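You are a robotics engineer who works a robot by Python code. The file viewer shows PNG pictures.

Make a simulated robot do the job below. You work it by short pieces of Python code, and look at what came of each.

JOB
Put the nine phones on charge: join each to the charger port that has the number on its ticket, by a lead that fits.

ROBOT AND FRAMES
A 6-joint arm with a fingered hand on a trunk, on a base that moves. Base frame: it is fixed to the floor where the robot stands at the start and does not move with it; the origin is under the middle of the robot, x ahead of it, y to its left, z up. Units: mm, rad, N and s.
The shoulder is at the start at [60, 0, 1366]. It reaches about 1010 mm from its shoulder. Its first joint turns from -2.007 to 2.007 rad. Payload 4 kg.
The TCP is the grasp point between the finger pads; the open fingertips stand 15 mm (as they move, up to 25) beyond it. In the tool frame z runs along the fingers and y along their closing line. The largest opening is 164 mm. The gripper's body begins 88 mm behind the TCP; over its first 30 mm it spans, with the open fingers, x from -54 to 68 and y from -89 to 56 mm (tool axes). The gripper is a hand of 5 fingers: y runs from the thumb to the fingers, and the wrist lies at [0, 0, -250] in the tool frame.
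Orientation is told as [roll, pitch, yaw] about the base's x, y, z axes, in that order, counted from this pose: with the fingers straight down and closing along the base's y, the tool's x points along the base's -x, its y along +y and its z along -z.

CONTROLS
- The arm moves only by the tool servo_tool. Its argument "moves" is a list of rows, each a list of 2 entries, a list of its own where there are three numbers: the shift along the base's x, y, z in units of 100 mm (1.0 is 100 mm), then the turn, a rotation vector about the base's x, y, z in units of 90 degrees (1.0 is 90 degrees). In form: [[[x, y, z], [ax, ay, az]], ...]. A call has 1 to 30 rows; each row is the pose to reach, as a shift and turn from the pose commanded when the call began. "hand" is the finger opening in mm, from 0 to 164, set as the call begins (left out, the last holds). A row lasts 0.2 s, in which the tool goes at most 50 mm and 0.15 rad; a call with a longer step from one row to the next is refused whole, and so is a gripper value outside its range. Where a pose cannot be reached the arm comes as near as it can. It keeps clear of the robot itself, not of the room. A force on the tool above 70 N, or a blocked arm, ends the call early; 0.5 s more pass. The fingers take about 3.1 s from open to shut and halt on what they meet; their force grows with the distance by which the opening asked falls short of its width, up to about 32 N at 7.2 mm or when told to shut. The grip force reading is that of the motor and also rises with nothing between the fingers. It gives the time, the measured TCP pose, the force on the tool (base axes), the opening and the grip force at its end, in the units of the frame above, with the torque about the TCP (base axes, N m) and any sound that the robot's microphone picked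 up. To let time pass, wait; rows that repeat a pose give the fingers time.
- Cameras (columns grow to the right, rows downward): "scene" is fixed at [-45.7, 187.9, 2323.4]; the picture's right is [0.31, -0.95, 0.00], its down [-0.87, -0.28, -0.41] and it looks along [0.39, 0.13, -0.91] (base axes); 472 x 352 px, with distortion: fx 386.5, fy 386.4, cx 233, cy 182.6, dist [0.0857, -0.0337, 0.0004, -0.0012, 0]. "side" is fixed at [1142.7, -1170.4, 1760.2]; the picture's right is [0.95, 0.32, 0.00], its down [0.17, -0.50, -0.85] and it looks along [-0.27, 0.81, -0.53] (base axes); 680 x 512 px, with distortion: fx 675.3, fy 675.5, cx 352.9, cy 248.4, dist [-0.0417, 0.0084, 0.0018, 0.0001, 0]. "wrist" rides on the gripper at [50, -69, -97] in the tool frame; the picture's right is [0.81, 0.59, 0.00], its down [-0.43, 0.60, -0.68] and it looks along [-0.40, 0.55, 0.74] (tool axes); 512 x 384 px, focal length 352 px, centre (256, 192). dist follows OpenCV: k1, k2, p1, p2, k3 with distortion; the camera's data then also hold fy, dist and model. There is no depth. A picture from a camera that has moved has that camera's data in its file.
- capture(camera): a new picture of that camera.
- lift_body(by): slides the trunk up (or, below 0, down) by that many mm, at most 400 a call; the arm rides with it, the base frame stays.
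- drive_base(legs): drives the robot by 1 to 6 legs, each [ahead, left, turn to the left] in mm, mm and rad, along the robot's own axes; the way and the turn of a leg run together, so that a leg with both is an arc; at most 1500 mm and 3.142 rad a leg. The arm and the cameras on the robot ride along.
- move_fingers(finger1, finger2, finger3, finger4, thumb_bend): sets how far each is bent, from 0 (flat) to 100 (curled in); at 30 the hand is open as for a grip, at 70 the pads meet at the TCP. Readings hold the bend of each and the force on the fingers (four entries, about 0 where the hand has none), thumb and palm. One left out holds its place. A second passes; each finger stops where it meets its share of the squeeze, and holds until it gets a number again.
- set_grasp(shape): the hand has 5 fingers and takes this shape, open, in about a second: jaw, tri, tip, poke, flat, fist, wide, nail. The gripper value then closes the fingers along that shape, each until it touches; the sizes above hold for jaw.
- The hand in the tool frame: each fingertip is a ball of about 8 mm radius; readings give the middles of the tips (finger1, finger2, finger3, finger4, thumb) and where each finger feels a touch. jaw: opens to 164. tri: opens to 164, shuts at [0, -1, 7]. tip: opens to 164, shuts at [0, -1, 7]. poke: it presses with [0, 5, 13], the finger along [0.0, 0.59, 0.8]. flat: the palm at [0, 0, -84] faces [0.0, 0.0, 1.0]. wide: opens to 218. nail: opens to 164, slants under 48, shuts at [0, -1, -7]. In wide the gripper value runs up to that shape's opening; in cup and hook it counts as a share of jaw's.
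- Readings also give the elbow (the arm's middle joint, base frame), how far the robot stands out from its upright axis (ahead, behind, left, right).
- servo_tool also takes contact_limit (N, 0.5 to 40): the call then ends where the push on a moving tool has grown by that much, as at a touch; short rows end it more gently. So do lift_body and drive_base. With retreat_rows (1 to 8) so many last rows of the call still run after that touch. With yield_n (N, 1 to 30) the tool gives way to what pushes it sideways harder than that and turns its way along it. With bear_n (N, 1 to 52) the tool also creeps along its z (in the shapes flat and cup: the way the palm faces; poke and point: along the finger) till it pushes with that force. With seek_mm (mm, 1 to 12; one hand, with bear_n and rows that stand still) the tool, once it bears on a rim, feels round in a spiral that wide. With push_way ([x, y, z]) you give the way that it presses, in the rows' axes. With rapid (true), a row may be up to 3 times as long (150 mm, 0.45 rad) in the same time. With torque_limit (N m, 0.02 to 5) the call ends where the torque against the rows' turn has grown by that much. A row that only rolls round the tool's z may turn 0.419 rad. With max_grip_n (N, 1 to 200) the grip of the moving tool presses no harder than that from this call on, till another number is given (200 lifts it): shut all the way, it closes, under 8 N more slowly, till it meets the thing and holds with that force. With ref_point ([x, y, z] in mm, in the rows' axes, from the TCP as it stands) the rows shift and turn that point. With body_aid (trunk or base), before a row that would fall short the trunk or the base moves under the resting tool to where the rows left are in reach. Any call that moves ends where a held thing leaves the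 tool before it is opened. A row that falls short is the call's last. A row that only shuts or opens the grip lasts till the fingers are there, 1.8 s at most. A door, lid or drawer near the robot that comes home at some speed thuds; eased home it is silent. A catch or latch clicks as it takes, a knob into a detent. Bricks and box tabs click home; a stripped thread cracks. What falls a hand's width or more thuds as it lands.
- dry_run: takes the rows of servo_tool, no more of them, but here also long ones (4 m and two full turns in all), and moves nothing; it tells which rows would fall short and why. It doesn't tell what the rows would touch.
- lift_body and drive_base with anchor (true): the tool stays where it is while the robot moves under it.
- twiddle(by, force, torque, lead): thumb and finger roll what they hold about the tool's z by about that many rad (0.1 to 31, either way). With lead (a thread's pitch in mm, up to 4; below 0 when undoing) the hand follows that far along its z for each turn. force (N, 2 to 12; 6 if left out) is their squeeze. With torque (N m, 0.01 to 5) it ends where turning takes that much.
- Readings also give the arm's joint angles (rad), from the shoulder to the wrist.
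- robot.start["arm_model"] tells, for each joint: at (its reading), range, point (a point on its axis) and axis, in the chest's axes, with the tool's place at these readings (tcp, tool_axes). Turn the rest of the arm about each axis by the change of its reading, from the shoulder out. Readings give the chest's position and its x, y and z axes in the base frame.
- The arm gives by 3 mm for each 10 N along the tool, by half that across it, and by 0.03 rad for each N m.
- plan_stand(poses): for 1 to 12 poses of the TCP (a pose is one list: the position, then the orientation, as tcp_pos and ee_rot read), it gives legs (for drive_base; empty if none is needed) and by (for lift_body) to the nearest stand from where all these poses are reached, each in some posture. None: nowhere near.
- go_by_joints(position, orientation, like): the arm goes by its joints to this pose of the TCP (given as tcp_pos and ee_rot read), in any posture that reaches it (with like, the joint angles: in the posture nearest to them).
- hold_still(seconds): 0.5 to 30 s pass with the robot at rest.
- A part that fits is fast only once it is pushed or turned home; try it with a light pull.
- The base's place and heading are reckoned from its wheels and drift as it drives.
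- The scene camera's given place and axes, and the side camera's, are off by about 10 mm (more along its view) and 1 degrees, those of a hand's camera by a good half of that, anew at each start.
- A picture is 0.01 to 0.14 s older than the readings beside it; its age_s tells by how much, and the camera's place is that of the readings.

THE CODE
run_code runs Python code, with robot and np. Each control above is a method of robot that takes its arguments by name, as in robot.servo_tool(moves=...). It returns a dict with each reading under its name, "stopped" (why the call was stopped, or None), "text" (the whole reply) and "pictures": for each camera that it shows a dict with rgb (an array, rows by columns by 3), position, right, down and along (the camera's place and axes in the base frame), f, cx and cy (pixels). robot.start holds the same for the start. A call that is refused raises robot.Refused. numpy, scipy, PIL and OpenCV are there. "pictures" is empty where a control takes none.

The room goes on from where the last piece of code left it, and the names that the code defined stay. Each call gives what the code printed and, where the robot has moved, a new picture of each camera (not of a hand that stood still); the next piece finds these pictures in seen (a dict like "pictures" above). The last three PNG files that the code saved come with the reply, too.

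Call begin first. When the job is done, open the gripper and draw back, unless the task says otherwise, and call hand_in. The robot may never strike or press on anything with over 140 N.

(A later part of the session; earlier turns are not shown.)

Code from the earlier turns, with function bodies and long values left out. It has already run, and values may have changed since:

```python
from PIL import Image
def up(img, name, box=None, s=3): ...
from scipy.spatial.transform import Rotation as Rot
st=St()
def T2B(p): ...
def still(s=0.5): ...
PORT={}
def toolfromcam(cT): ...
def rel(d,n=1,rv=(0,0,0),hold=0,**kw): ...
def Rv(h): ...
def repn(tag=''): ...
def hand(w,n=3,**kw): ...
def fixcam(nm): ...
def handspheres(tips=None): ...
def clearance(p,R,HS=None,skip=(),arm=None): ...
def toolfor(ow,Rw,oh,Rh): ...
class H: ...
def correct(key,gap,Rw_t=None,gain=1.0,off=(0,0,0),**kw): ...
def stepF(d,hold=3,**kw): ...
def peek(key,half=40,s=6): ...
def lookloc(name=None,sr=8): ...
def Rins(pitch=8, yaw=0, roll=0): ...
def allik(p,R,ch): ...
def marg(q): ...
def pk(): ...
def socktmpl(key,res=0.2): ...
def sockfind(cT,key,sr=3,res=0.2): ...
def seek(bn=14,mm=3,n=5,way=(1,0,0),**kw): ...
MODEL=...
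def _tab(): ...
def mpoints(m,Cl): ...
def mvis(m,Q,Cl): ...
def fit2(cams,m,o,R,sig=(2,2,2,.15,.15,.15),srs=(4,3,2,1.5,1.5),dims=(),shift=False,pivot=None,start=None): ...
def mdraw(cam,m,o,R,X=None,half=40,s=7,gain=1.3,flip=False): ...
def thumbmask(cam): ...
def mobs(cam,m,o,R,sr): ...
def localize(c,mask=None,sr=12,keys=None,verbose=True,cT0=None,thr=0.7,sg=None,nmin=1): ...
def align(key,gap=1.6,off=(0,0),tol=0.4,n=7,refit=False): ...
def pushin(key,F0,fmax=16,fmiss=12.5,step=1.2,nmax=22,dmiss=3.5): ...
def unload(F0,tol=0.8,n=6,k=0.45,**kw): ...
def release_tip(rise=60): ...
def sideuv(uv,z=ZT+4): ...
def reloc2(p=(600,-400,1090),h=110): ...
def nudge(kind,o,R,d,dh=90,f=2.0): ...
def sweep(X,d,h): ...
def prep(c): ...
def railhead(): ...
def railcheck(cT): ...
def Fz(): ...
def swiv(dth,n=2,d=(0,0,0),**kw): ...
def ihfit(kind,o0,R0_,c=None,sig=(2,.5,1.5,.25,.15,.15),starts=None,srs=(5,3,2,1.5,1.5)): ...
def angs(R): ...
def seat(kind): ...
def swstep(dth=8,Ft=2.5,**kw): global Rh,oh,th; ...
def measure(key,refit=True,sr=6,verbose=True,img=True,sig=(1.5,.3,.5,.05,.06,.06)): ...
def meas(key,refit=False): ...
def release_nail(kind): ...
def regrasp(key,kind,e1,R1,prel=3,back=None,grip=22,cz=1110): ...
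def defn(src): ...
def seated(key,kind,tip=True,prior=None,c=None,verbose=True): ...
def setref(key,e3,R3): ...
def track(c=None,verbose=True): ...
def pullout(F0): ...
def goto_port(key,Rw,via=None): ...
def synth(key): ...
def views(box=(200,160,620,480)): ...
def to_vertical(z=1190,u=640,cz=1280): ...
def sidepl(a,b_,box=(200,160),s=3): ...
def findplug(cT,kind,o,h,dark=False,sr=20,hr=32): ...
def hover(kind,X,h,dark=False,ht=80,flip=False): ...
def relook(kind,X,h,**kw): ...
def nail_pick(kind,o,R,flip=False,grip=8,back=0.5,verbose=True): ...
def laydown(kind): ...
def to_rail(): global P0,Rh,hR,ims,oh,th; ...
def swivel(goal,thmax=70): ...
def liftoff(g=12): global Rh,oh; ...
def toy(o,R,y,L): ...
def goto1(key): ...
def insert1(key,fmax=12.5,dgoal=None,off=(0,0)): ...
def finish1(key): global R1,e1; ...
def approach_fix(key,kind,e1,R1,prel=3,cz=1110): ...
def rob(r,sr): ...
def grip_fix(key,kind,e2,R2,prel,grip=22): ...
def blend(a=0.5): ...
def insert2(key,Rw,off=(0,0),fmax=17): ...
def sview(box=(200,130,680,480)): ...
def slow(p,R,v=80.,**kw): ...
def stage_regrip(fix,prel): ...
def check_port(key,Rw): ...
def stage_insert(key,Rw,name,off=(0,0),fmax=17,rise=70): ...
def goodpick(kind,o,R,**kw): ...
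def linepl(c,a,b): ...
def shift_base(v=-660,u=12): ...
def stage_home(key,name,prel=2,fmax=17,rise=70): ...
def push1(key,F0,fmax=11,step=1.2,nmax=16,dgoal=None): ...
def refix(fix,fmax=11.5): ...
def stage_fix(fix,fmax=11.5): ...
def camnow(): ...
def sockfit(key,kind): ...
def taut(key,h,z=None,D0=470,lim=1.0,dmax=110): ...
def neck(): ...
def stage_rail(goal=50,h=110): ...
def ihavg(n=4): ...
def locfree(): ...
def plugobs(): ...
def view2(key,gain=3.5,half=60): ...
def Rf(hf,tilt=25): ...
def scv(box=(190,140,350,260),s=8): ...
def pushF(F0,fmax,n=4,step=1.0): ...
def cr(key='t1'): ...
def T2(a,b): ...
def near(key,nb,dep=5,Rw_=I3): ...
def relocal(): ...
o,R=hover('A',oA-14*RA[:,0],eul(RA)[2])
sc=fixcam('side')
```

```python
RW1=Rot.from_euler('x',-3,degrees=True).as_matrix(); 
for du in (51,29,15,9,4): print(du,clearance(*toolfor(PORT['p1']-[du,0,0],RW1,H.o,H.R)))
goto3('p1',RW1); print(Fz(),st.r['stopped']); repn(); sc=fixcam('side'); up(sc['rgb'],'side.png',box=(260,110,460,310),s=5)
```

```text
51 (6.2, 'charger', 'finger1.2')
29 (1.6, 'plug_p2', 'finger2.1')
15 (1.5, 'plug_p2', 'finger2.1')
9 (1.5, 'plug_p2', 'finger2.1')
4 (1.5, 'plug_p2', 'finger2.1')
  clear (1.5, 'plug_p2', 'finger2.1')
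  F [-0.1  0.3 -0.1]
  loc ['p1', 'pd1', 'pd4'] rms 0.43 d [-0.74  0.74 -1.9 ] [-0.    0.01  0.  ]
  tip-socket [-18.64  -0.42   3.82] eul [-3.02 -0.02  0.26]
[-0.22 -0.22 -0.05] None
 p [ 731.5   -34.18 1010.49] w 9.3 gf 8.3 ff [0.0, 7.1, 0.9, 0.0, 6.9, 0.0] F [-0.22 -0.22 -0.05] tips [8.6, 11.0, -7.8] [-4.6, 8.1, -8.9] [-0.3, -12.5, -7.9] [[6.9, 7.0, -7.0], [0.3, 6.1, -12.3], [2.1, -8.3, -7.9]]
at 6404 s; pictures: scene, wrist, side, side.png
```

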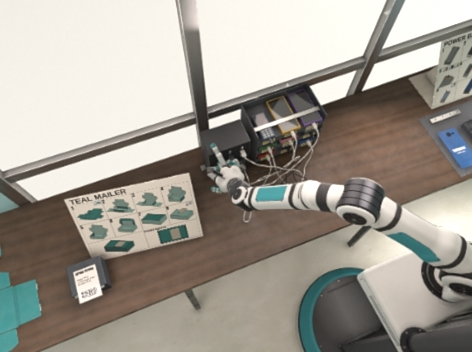

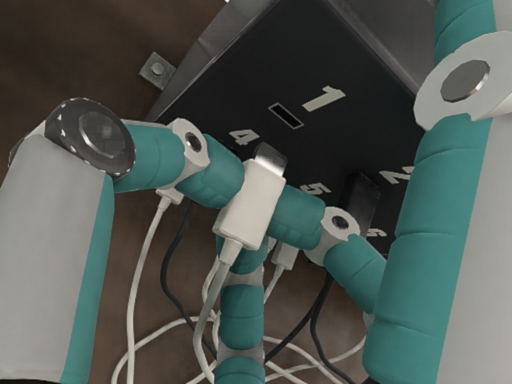

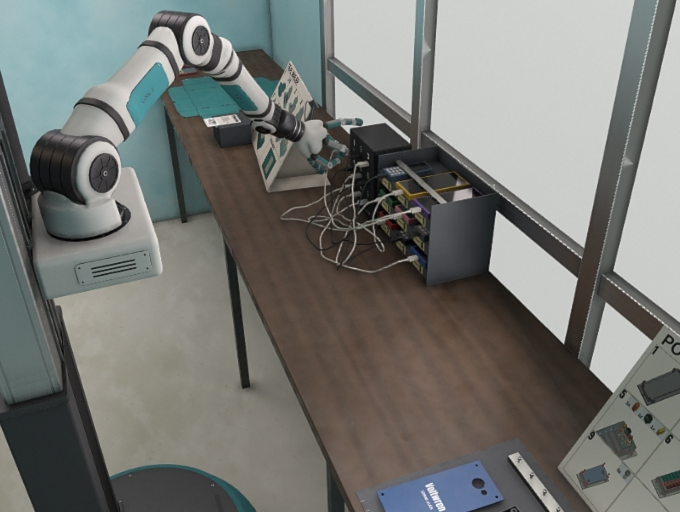

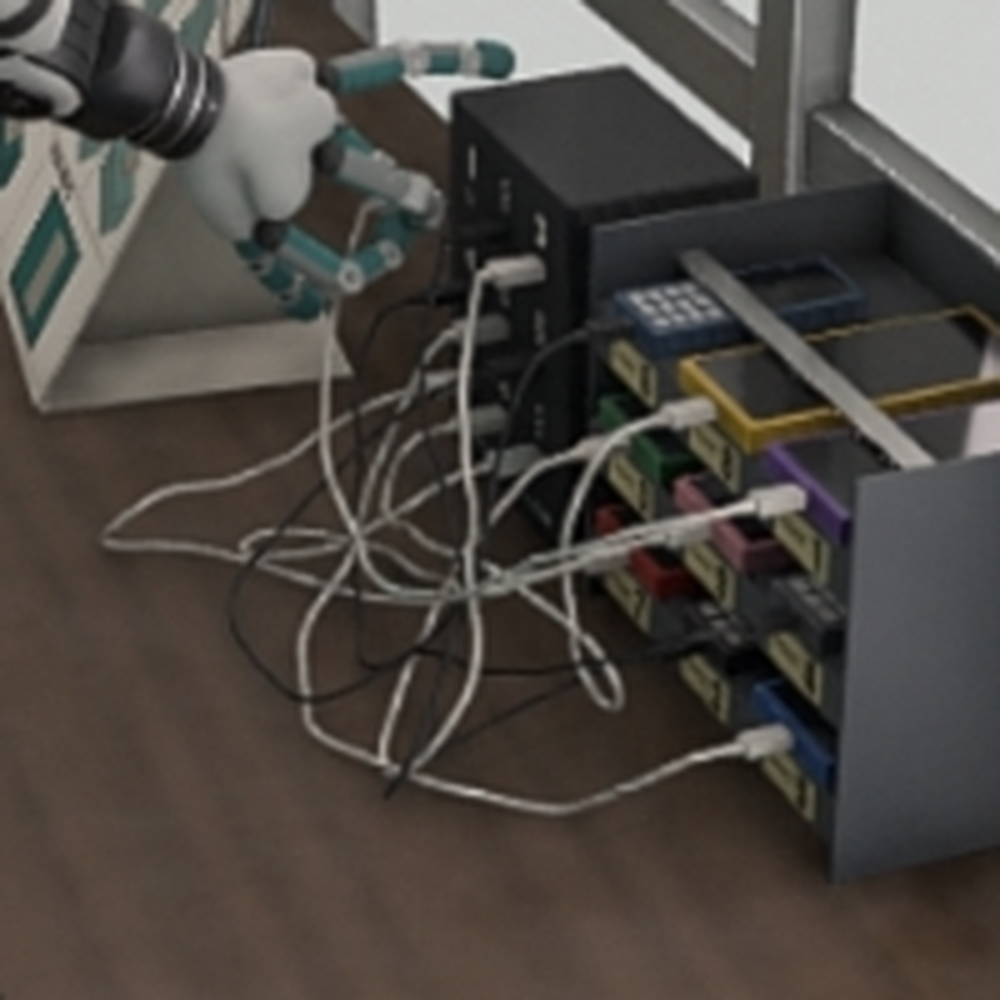

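```python
rel([0,0,0],1,hold=4,max_grip_n=12); repn(); ihbest(10); raycorr(1.0); H.bias=np.array([0.2,-0.1,-0.2]); measure('p1',refit=False,sr=4,img=False); line2('p1',RW1); print(measure('p1',refit=False,sr=4,img=False)[0])
```

```text
p [ 731.5   -34.18 1010.49] w 9.3 gf 8.5 ff [0.1, 7.1, 1.0, 0.1, 7.0, 0.1] F [ 0.13 -0.18 -0.21] tips [8.6, 11.0, -7.8] [-4.6, 8.1, -8.9] [-0.3, -12.5, -7.9] [[7.0, 7.2, -7.0], [0.1, 6.4, -12.4], [1.7, -8.6, -6.6]] 
   41.9 [12.3 -1.7  0.6] th 57 yaw 7 roll -16 [[-10.3, -7.3, -2.5], [-10.8, 9.4, -2.5]]
   40.8 [12.3 -1.8  0.6] th 57 yaw 7 roll -16 [[-10.3, -7.3, -2.5], [-10.8, 9.4, -2.5]]
   39.9 [12.3 -1.7  0.6] th 57 yaw 7 roll -17 [[-10.3, -7.3, -2.5], [-10.8, 9.4, -2.5]]
   39.3 [12.2 -1.6  0.7] th 58 yaw 7 roll -17 [[-10.3, -7.2, -2.5], [-10.9, 9.4, -2.4]]
   39.3 [12.2 -1.6  0.7] th 58 yaw 7 roll -17 [[-10.3, -7.3, -2.5], [-10.9, 9.4, -2.4]]
  raycorr 0.89 0.31 [12.2 -1.6  0.8]
  loc ['p1', 'pd1', 'pd4'] rms 0.43 d [ 0.08 -0.04 -0.1 ] [-0.01  0.01  0.  ]
  tip-socket [-18.4    0.18   3.82] eul [-3.8   0.47  1.79]
  loc ['p1', 'pd1'] rms 0.45 d [ 0.98 -0.34  0.74] [ 0.03 -0.03  0.  ]
  tip-socket [-6.83  0.75  0.13] eul [-3.2   0.27  0.26]
   align [[-3.7, -0.9, -0.2], [-2.5, 0.6, 0.3], [-2.0, -0.1, -0.4]]
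 p [ 749.48  -33.93 1005.59] w 9.8 gf 10.9 ff [0.0, 9.5, 1.3, 0.1, 9.5, 0.0] F [-0.12  0.41 -0.26] tips [8.6, 11.0, -7.8] [-5.4, 7.3, -11.4] [-0.3, -12.5, -7.9] [[7.4, 6.6, -7.9], [-0.4, 7.1, -14.1], [1.4, -7.7, -7.9]] 
  loc ['pd1'] rms 0.0 d [-0.16  0.44 -0.2 ] [0. 0. 0.]
  tip-socket [-1.95 -0.14 -0.38] eul [-2.86  0.25  0.19]
[-1.95 -0.14 -0.38]
at 6412 s; pictures: scene, wrist, side, ih2.png, ih.png
```

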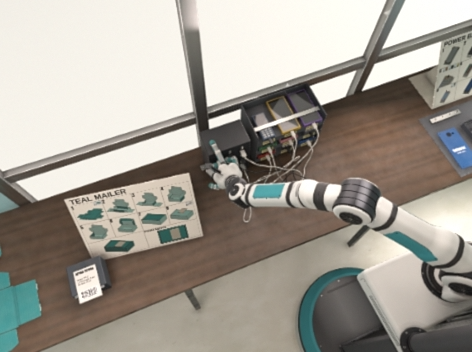

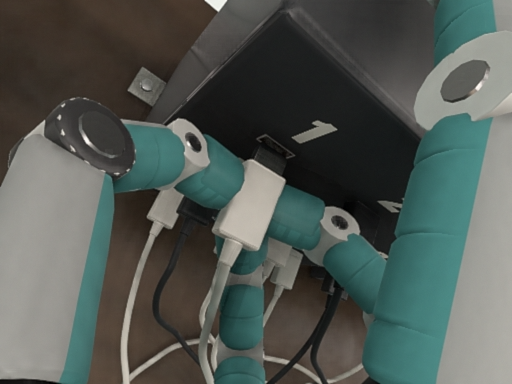

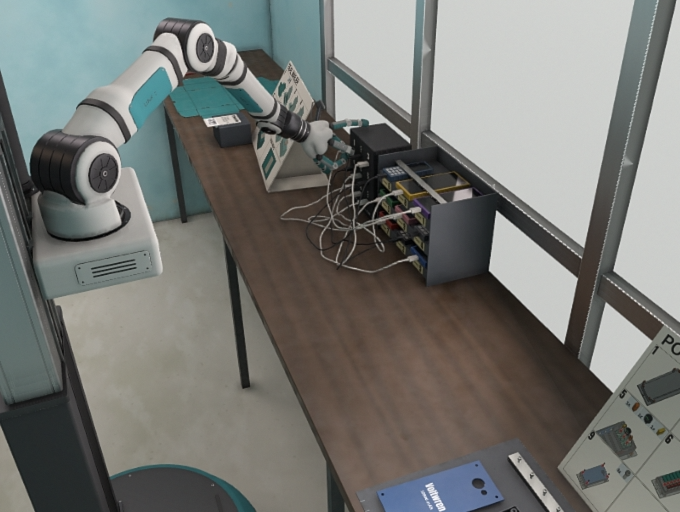

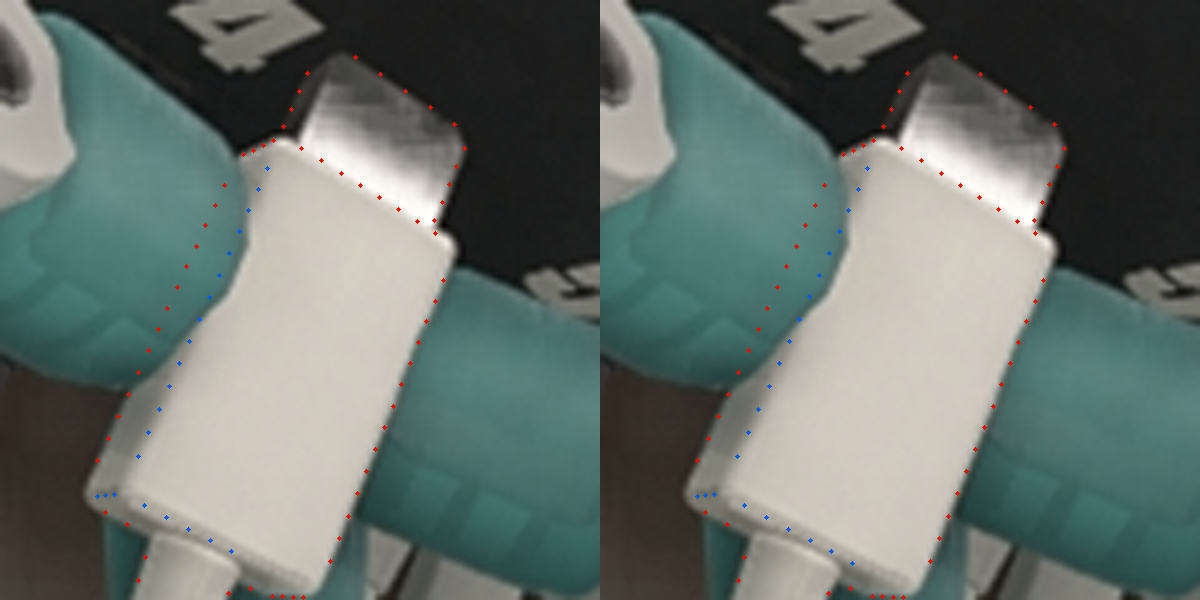

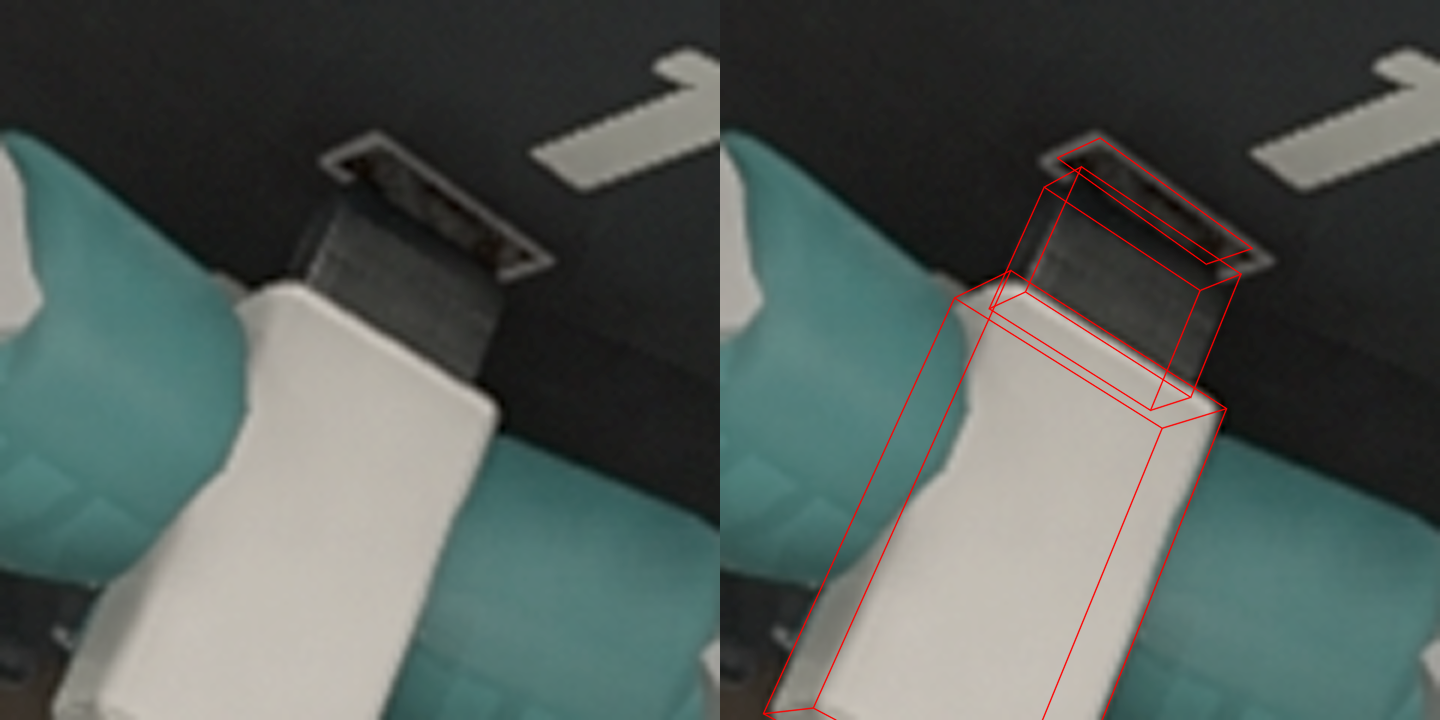

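```python
e,F=push4('p1',H.F0,fmax=5); print(e,F); repn()
```

```text
push -1.3,0.3,0.3|-0.2,-0.5,0.4  -1.2,0.3,0.3|0.1,-0.4,-0.2  -0.4,-0.2,0.4|-0.3,-0.1,-0.9  0.5,-0.6,1.1|-0.8,-0.3,0.5  0.9,-0.3,0.7|-1.5,-0.5,0.3  1.6,-0.4,-0.4|-2.0,-0.5,0.4  2.1,-0.3,-0.8|-3.5,-0.5,0.1  1.5,0.5,0.7|-4.1,-0.8,-0.1  2.3,0.1,-0.6|-6.2,-1.0,-0.3
[ 2.35  0.09 -0.56] [-6.21 -0.97 -0.33]
 p [ 753.98  -34.7  1005.69] w 9.7 gf 12.4 ff [0.0, 11.4, 2.3, 0.0, 10.1, 0.0] F [-6.33 -0.56 -0.59] tips [6.7, 11.3, -8.0] [-5.2, 6.9, -9.8] [-0.3, -12.5, -7.9] [[6.2, 7.7, -8.0], [-0.6, 6.4, -13.4], [0.9, -7.9, -9.0]]
at 6422 s; pictures: scene, wrist, side, ih.png
```

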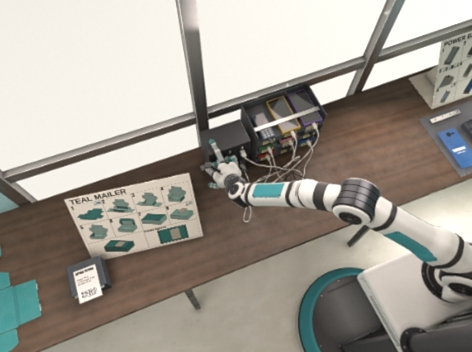

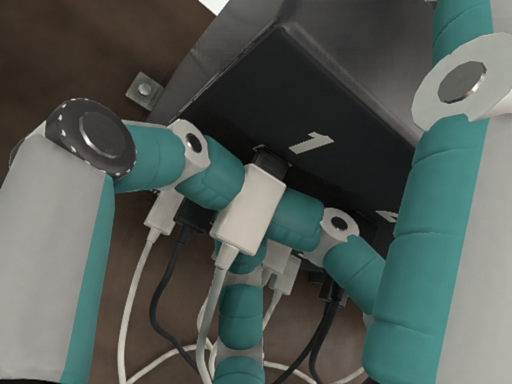

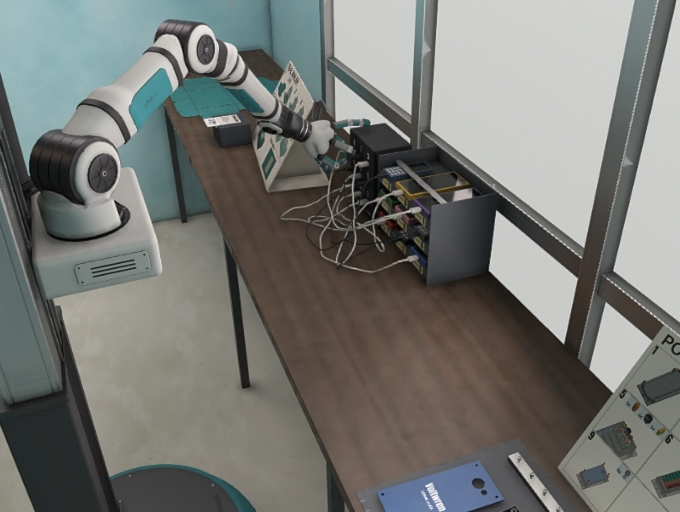

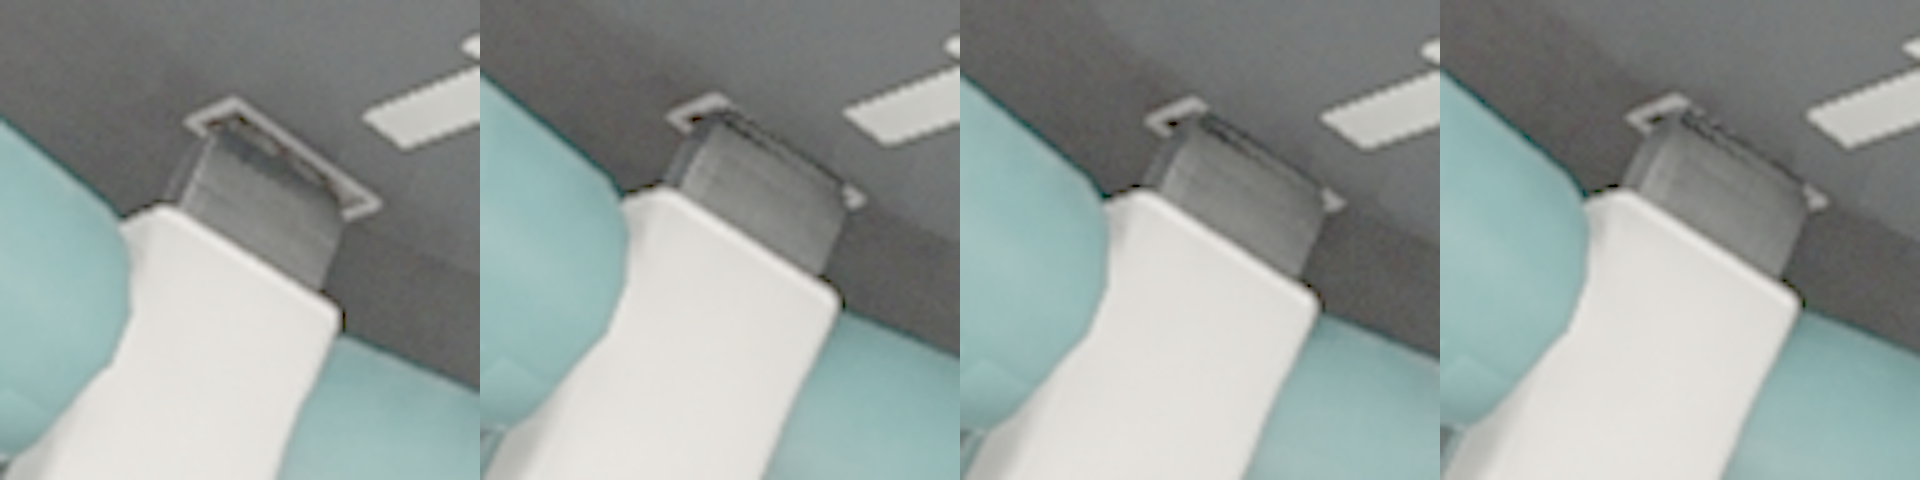

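```python
print(unload(H.F0,tol=0.8)); rel([-4,0,0],2,hold=3); still(0.5); ihbest(8); raycorr(1.0); H.bias=np.array([0.9,-0.5,-1.2]); measure('p1',refit=False,sr=6,img=False); correct('p1',3.5,Rw_t=RW1,gain=0.8); e=align('p1',gap=2,refit=False,off=H.off); still(0.5); H.F0=Fz(); repn(); view2('p1',2.0)
```

```text
[ 0.14 -0.4  -0.18]
   39.8 [12.7 -2.3  0.1] th 57 yaw 10 roll -17 [[-11.6, -6.7, -2.6], [-12.0, 8.7, -2.6]]
   39.5 [12.6 -2.3  0.1] th 57 yaw 9 roll -18 [[-11.6, -6.7, -2.7], [-12.0, 8.7, -2.6]]
   39.4 [12.5 -2.2  0.2] th 57 yaw 9 roll -17 [[-11.5, -6.7, -2.6], [-12.1, 8.7, -2.6]]
   39.4 [12.6 -2.3  0.1] th 57 yaw 9 roll -17 [[-11.5, -6.7, -2.6], [-12.1, 8.7, -2.6]]
   39.2 [12.6 -2.3  0.1] th 57 yaw 9 roll -17 [[-11.5, -6.7, -2.6], [-12.1, 8.7, -2.6]]
  raycorr 0.98 0.05 [12.6 -2.3  0.1]
  loc ['p1', 'pd1'] rms 0.43 d [-0.65 -0.29 -0.82] [ 0.02 -0.01 -0.  ]
  tip-socket [-4.6   1.17  3.17] eul [-3.99 -1.04  2.18]
   align [[-4.3, 0.4, -0.1], [-1.4, -0.5, -0.1], [-1.4, -0.5, -0.2], [-2.4, 0.8, -0.1], [-2.1, 0.0, 0.1]]
 p [ 751.52  -34.41 1004.69] w 8.3 gf 11.9 ff [0.1, 11.6, 1.9, 0.0, 10.9, 0.1] F [-0.16  1.37  0.37] tips [8.0, 10.4, -6.8] [-5.2, 6.1, -10.4] [0.4, -10.6, -7.3] [[6.2, 7.1, -6.4], [0.7, 5.2, -13.1], [0.5, -8.1, -8.0]]
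at 6433 s; pictures: scene, wrist, side, ih2.png, ih.png
```

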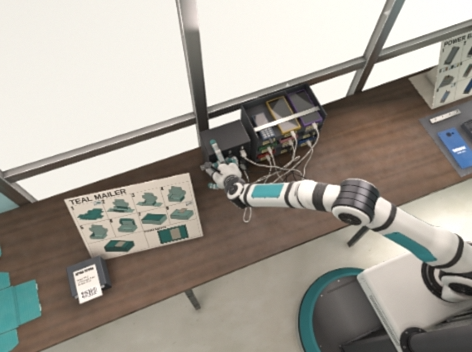

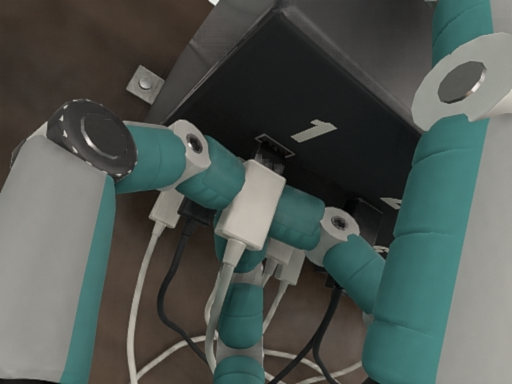

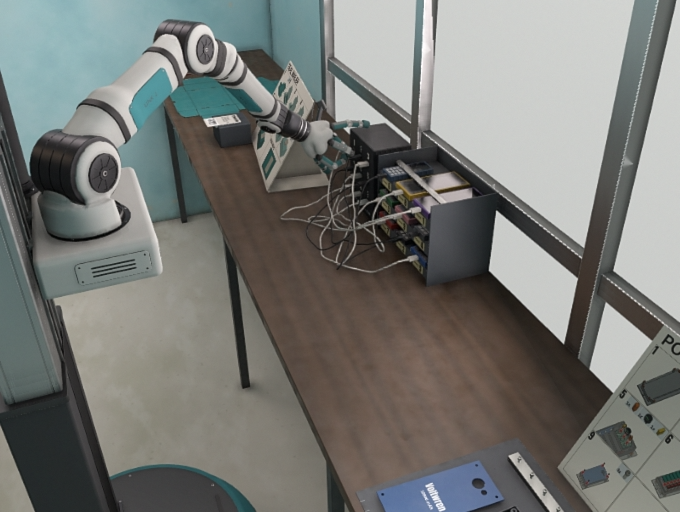

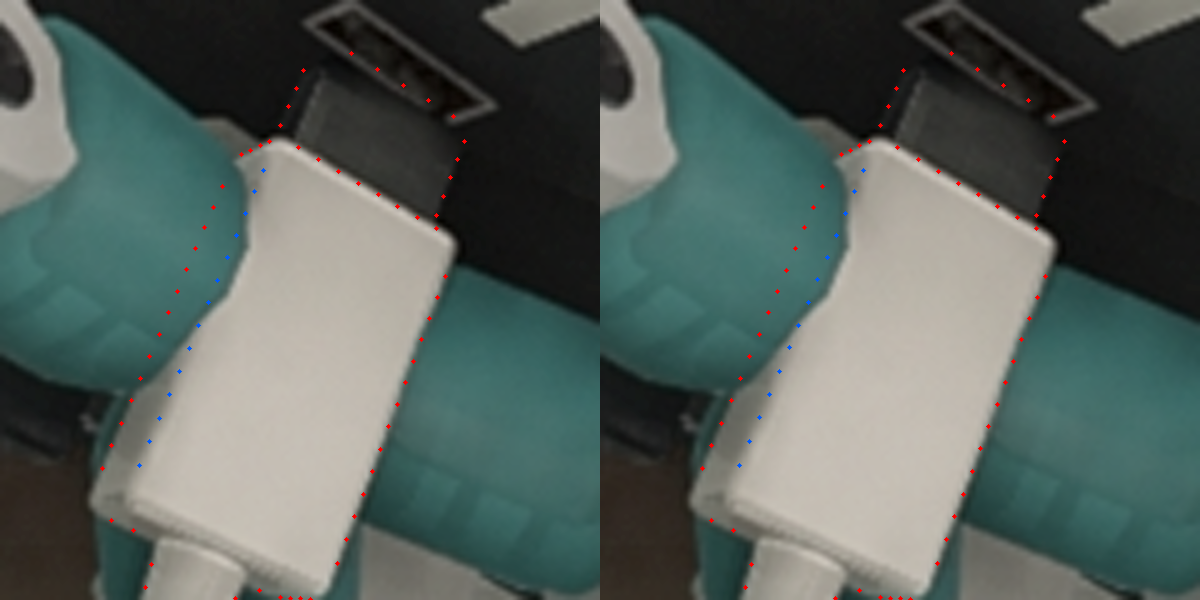

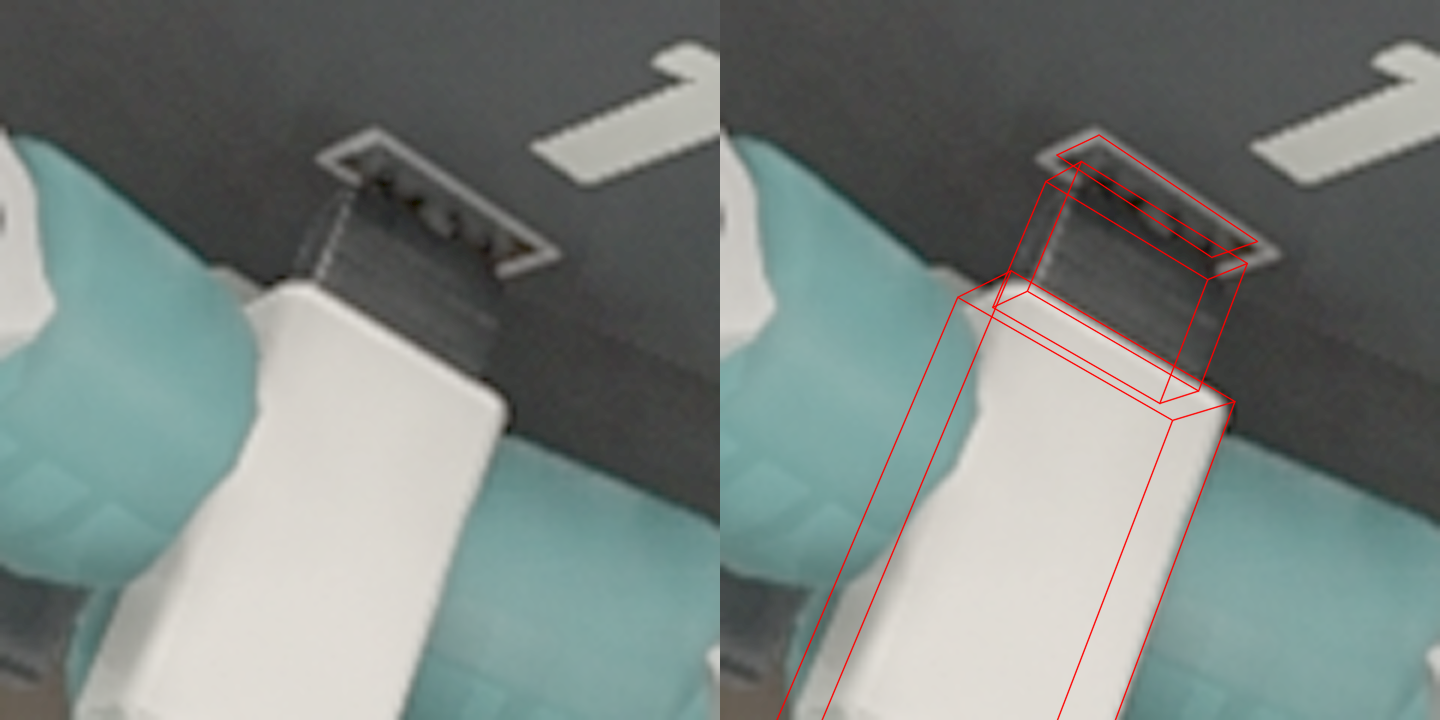

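```python
e,F=push4('p1',H.F0,fmax=4.5); print(e,F); repn()
```

```text
push -2.0,-0.2,0.0|-0.6,0.5,0.8  -1.1,0.3,0.5|-0.9,0.5,1.5  0.9,-0.5,-1.1|-1.7,0.6,1.2  1.4,-0.4,-1.2|-2.5,0.0,1.7  1.4,-0.4,-1.2|-2.6,-0.1,2.0  1.6,-0.2,-0.5|-2.9,0.2,1.2  2.2,-0.2,-0.7|-4.1,0.5,1.8  2.7,-0.0,-0.2|-4.0,0.5,1.3  3.0,-0.0,-0.0|-5.3,0.6,0.8
[ 2.99 -0.05 -0.03] [-5.3   0.57  0.84]
 p [ 755.01  -35.01 1005.09] w 8.7 gf 12.4 ff [0.0, 13.7, 2.6, 0.1, 12.0, 0.0] F [-5.46  1.94  1.21] tips [6.6, 11.9, -7.2] [-5.2, 6.1, -10.4] [0.2, -11.6, -9.0] [[5.4, 7.7, -6.7], [0.1, 5.3, -13.4], [1.0, -6.4, -9.1]]
at 6441 s; pictures: scene, wrist, side, ih.png
```

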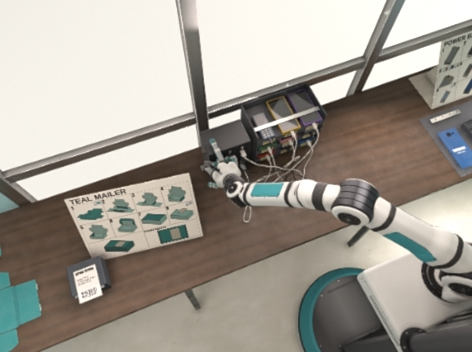

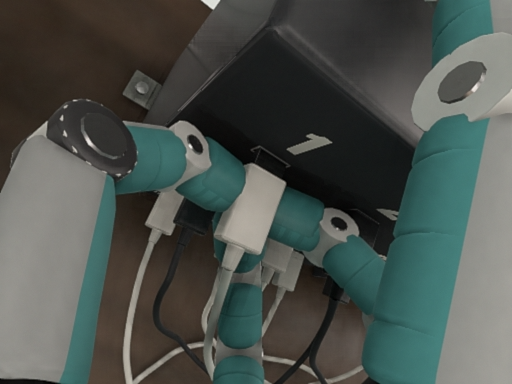

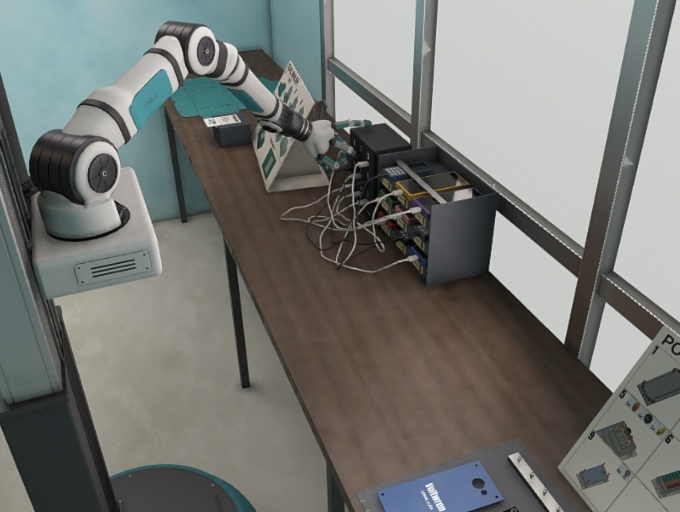

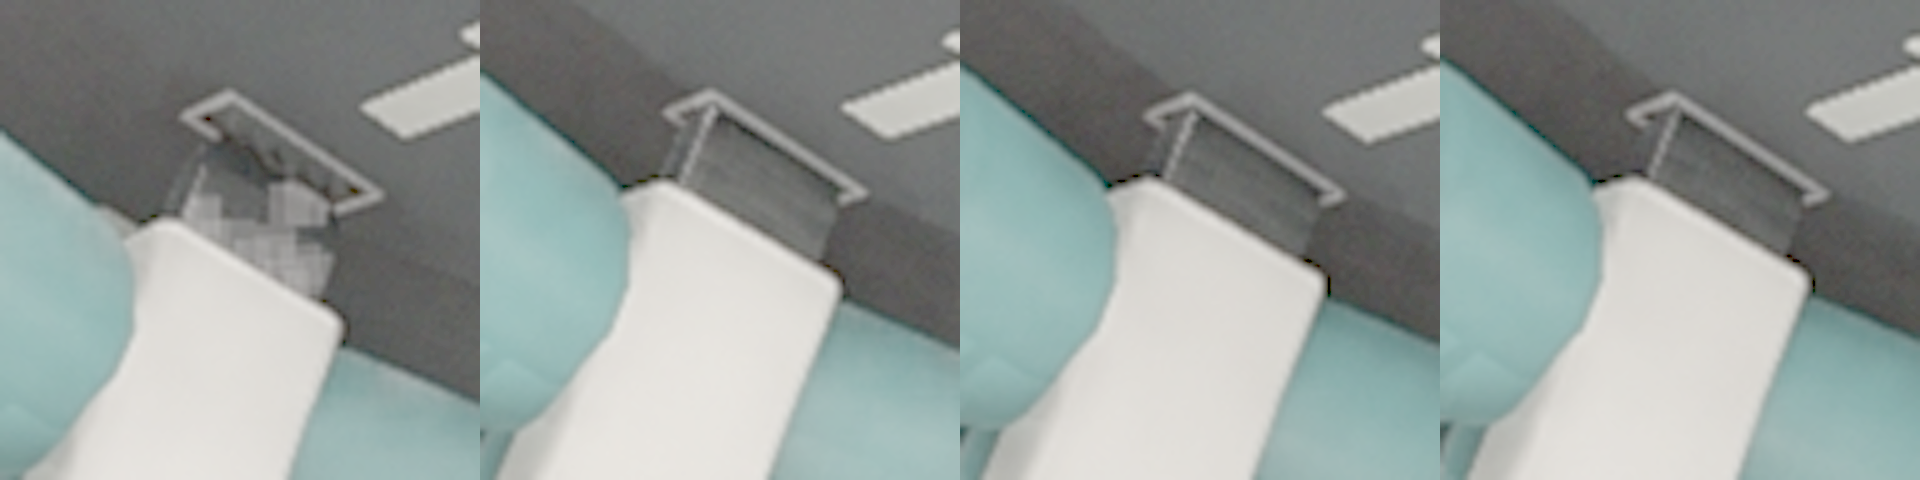

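```python
H.bias=np.zeros(3); im0=sockfit('p1','A'); print(9+(H.so-PORT['p1'])[0]); Image.fromarray((255*(im0/255.)**0.6).astype(np.uint8)).save('ih.png')
pt,Rt=toolfromcam(H.cT); print(clearance(pt,Rt))
for g in (0.4,0.8):
    rv=Rot.from_matrix(H.sR.T).as_rotvec()*g*np.array([0,1,1]); D=Rot.from_rotvec(rv).as_matrix(); c_=PORT['p1']+[2,0,0]; print(np.degrees(rv),clearance(c_+D@(pt-c_),D@Rt))
```

```text
fit [-6.4 -0.7 -0.3] [ 0.8 -3.4  2.3] 32.3 True
2.564177583426954
(-0.9, 'plug_p2', 'finger2.1')
[-0.    1.36 -0.95] (-0.1, 'plug_p2', 'finger2.1')
[-0.    2.73 -1.9 ] (0.6, 'plug_p2', 'finger2.1')
at 6441 s; pictures: ih.png
```

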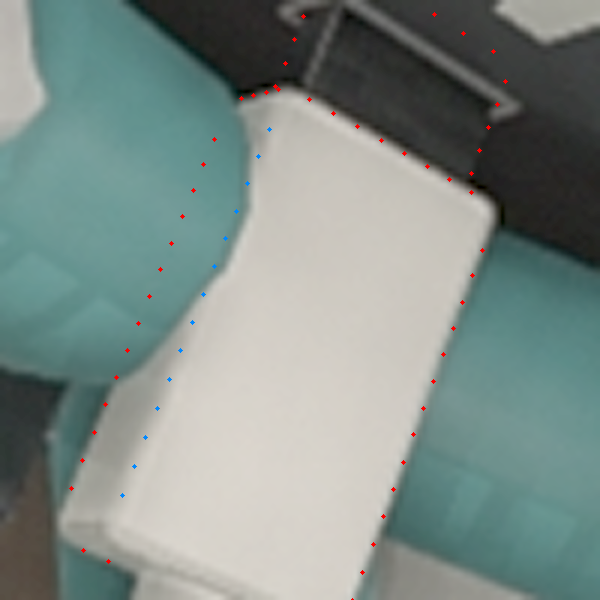

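```python
def sq2(key,rvd):
    pt,Rt0=toolfromcam(H.cT); tipv=PORT[key]+[2,0,0]-pt
    rel([0,0,0],3,rv=np.radians(rvd),hold=3,ref_point=[float(x) for x in T2B(tipv)]); print('  sq',rvd,Fz().round(1))
def g_(im): return (255*(im/255.)**0.6).astype(np.uint8)
sq2('p1',[-2.5,4,-2.8]); H.F0=np.array([-0.15,0.2,0.]); im0=sockfit('p1','A'); pushS(H.F0,9.5,n=6); im1=sockfit('p1','A'); print(9+(H.so-PORT['p1'])[0],clearance(*toolfromcam(H.cT))); Image.fromarray(g_(np.hstack([im0,im1]))).save('ih.png'); repn()
```

```text
sq [-2.5, 4, -2.8] [-3.9  0.4 -0.2]
  fit [-6.3 -0.7  0.4] [0.7 2.5 2.3] 33.2 True
    [-4.3 -0.2  0.6] [ 755.6  -33.3 1006.4]
    [-5.8  0.2  0.3] [ 756.   -33.6 1006.1]
    [-6.5 -0.3 -0.2] [ 756.4  -33.4 1006.7]
    [-7.4  0.7 -0.3] [ 757.   -34.7 1005.2]
    [-8.2  0.1 -0.7] [ 757.1  -33.8 1005.8]
    [-8.9 -0.  -0.1] [ 758.2  -34.1 1004.8]
  fit [-5.4 -0.1  0.7] [ 3.  -2.   2.7] 37.9 True
3.6355096508984843 (-0.2, 'charger', 'finger1.2')
 p [ 758.18  -34.08 1004.79] w 9.5 gf 11.8 ff [0.0, 11.7, 3.2, 0.1, 12.5, 0.0] F [-9.03  0.15 -0.06] tips [6.0, 13.2, -6.8] [-5.3, 5.8, -9.4] [0.7, -9.1, -9.4] [[4.6, 9.9, -7.9], [-1.7, 5.7, -13.9], [1.0, -6.0, -10.0]]
at 6448 s; pictures: scene, wrist, side, ih.png
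```

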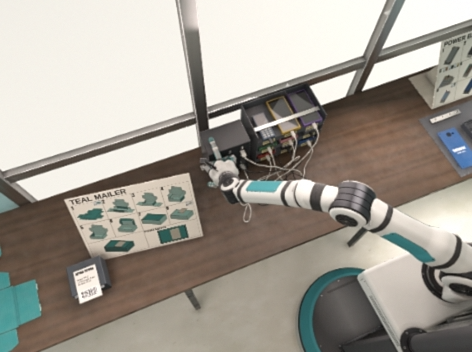

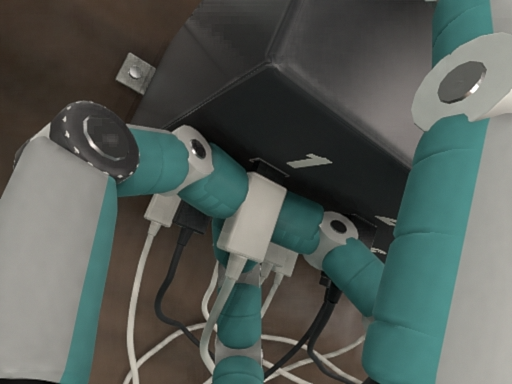

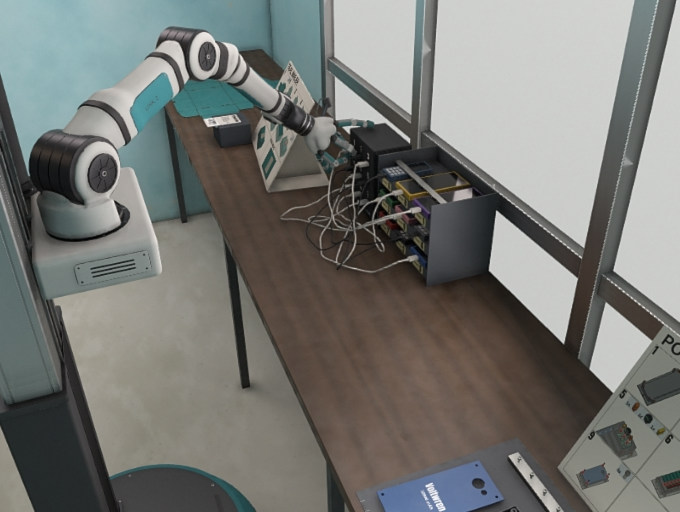

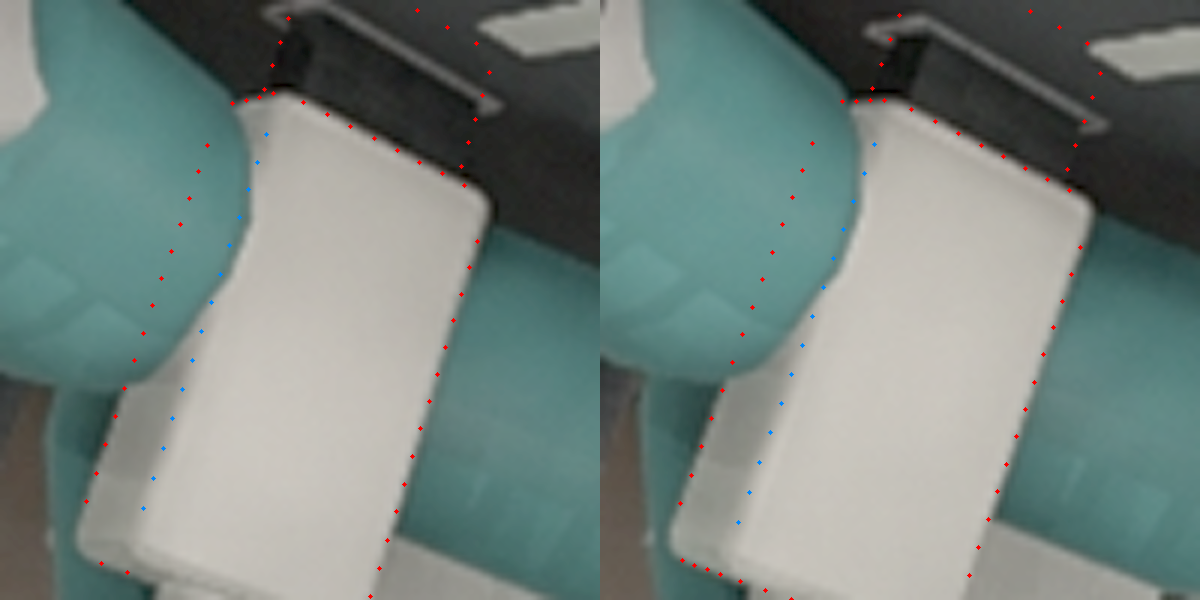

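```python
sq2('p1',[-1,1,-2.3]); im0=sockfit('p1','A'); pushS(H.F0,12.5,n=6); im1=sockfit('p1','A'); print(9+(H.so-PORT['p1'])[0],clearance(*toolfromcam(H.cT))); Image.fromarray(g_(np.hstack([im0,im1]))).save('ih.png'); repn()
```

```text
sq [-1, 1, -2.3] [-8.9  0.5 -1.1]
  fit [-5.2  0.   1.1] [3.9 0.3 2.6] 38.0 True
    [-9.2  0.1 -0.9] [ 759.6  -32.8 1006.2]
    [-9.8  1.  -1.2] [ 759.8  -33.  1006.2]
    [-11.9   1.   -1. ] [ 760.6  -32.7 1004.7]
    [-11.1   1.2  -0.8] [ 761.   -34.3 1005. ]
    [-8.3  3.2 -2.8] [ 763.4  -31.2 1004.9]
    [-9.3  3.9 -4.6] [ 764.   -31.1 1004.8]
  fit [-4.4 -0.2  1.3] [-0.6  3.2  3.5] 37.1 True
4.630010265721467 (-1.1, 'charger', 'finger1.2')
 p [ 764.03  -31.07 1004.79] w 6.2 gf 12.4 ff [0.6, 8.7, 0.0, 0.1, 14.7, 0.1] F [-9.47  4.08 -4.58] tips [4.0, 13.3, -6.5] [-5.1, 3.8, -9.9] [1.2, -6.2, -12.4] [[85.0, -29.2, 9.0], [6.0, 10.5, -9.6], [0.7, -4.0, -10.4]]
at 6454 s; pictures: scene, wrist, side, ih.png
```

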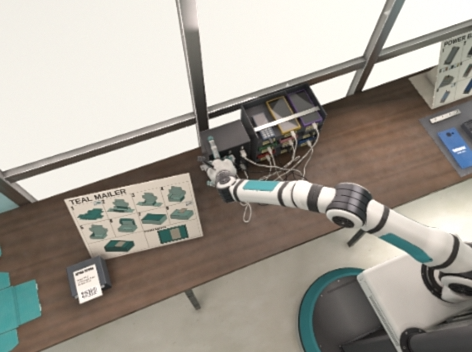

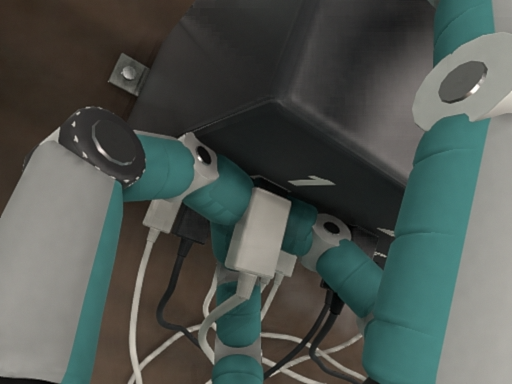

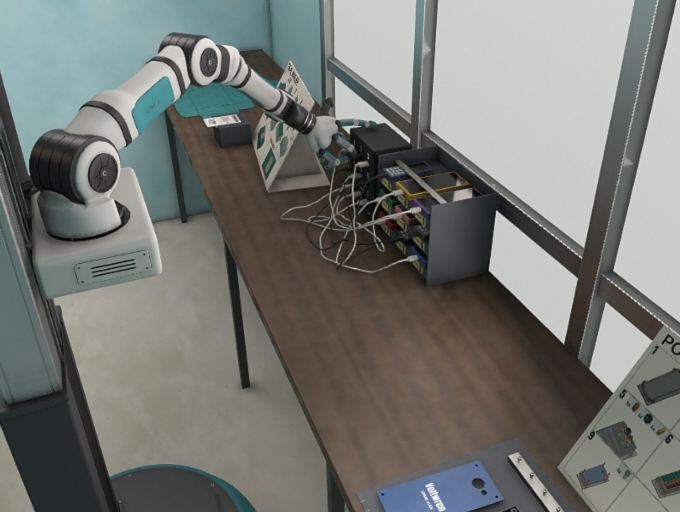

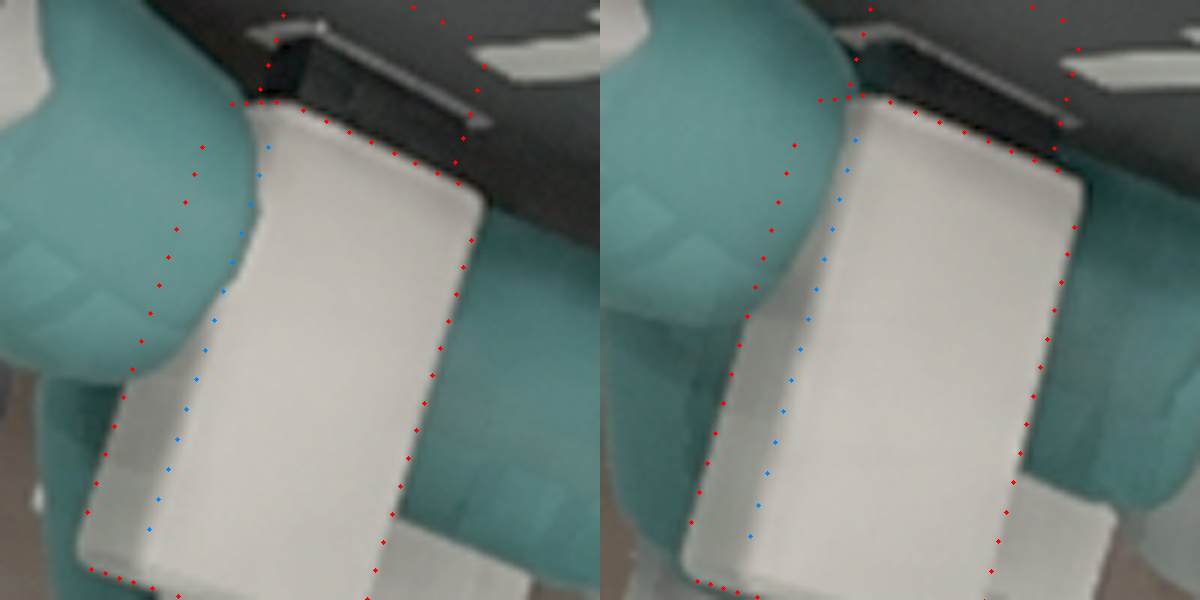

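```python
rel([-1.5,0.4,-0.3],1,hold=3,max_grip_n=5); repn(); hand(12,6); repn(); im0=sockfit('p1','A'); rel([-1.5,0,0],1,hold=2); hand(17,6); repn(); im1=sockfit('p1','A'); print(9+(H.so-PORT['p1'])[0],clearance(*toolfromcam(H.cT))); Image.fromarray(g_(np.hstack([im0,im1]))).save('ih.png')
```

```text
 p [ 763.47  -33.05 1003.59] w 3.7 gf 4.5 ff [0.2, 5.5, 0.0, 0.0, 9.1, 0.0] F [-6.69  3.05 -3.55] tips [3.9, 11.8, -6.3] [-4.9, 5.2, -10.0] [0.3, -7.0, -9.1] [[4.8, 9.7, -9.1], [2.0, -4.4, -9.8]] 
 p [ 760.35  -33.12 1000.79] w 12.3 gf 0.0 ff [0.1, 4.7, 0.0, 0.0, 4.3, 0.0] F [-2.47 -0.59 -2.85] tips [8.5, 12.0, -6.9] [-7.1, 11.2, -6.9] [-0.3, -13.7, -7.0] [[11.1, 9.1, -9.2], [5.8, -17.4, -0.4]] 
  fit [-3.9 -1.   0.1] [-1.3  4.7  2.5] 44.6 True
 p [ 761.    -33.9  1002.69] w 17.3 gf 0.0 ff [0.1, 4.8, 0.0, 0.0, 0.0, 0.0] F [-1.06 -1.14 -4.42] tips [11.0, 12.2, -7.2] [-10.2, 12.3, -6.8] [0.1, -16.9, -7.5] [[11.2, 9.0, -10.0]] 
  fit [-4.2 -0.7  0.3] [-1.7  6.2  1.2] 41.6 True
4.80076619596241 (-0.2, 'plug_p2', 'finger2.1')
at 6462 s; pictures: scene, wrist, side, ih.png
```

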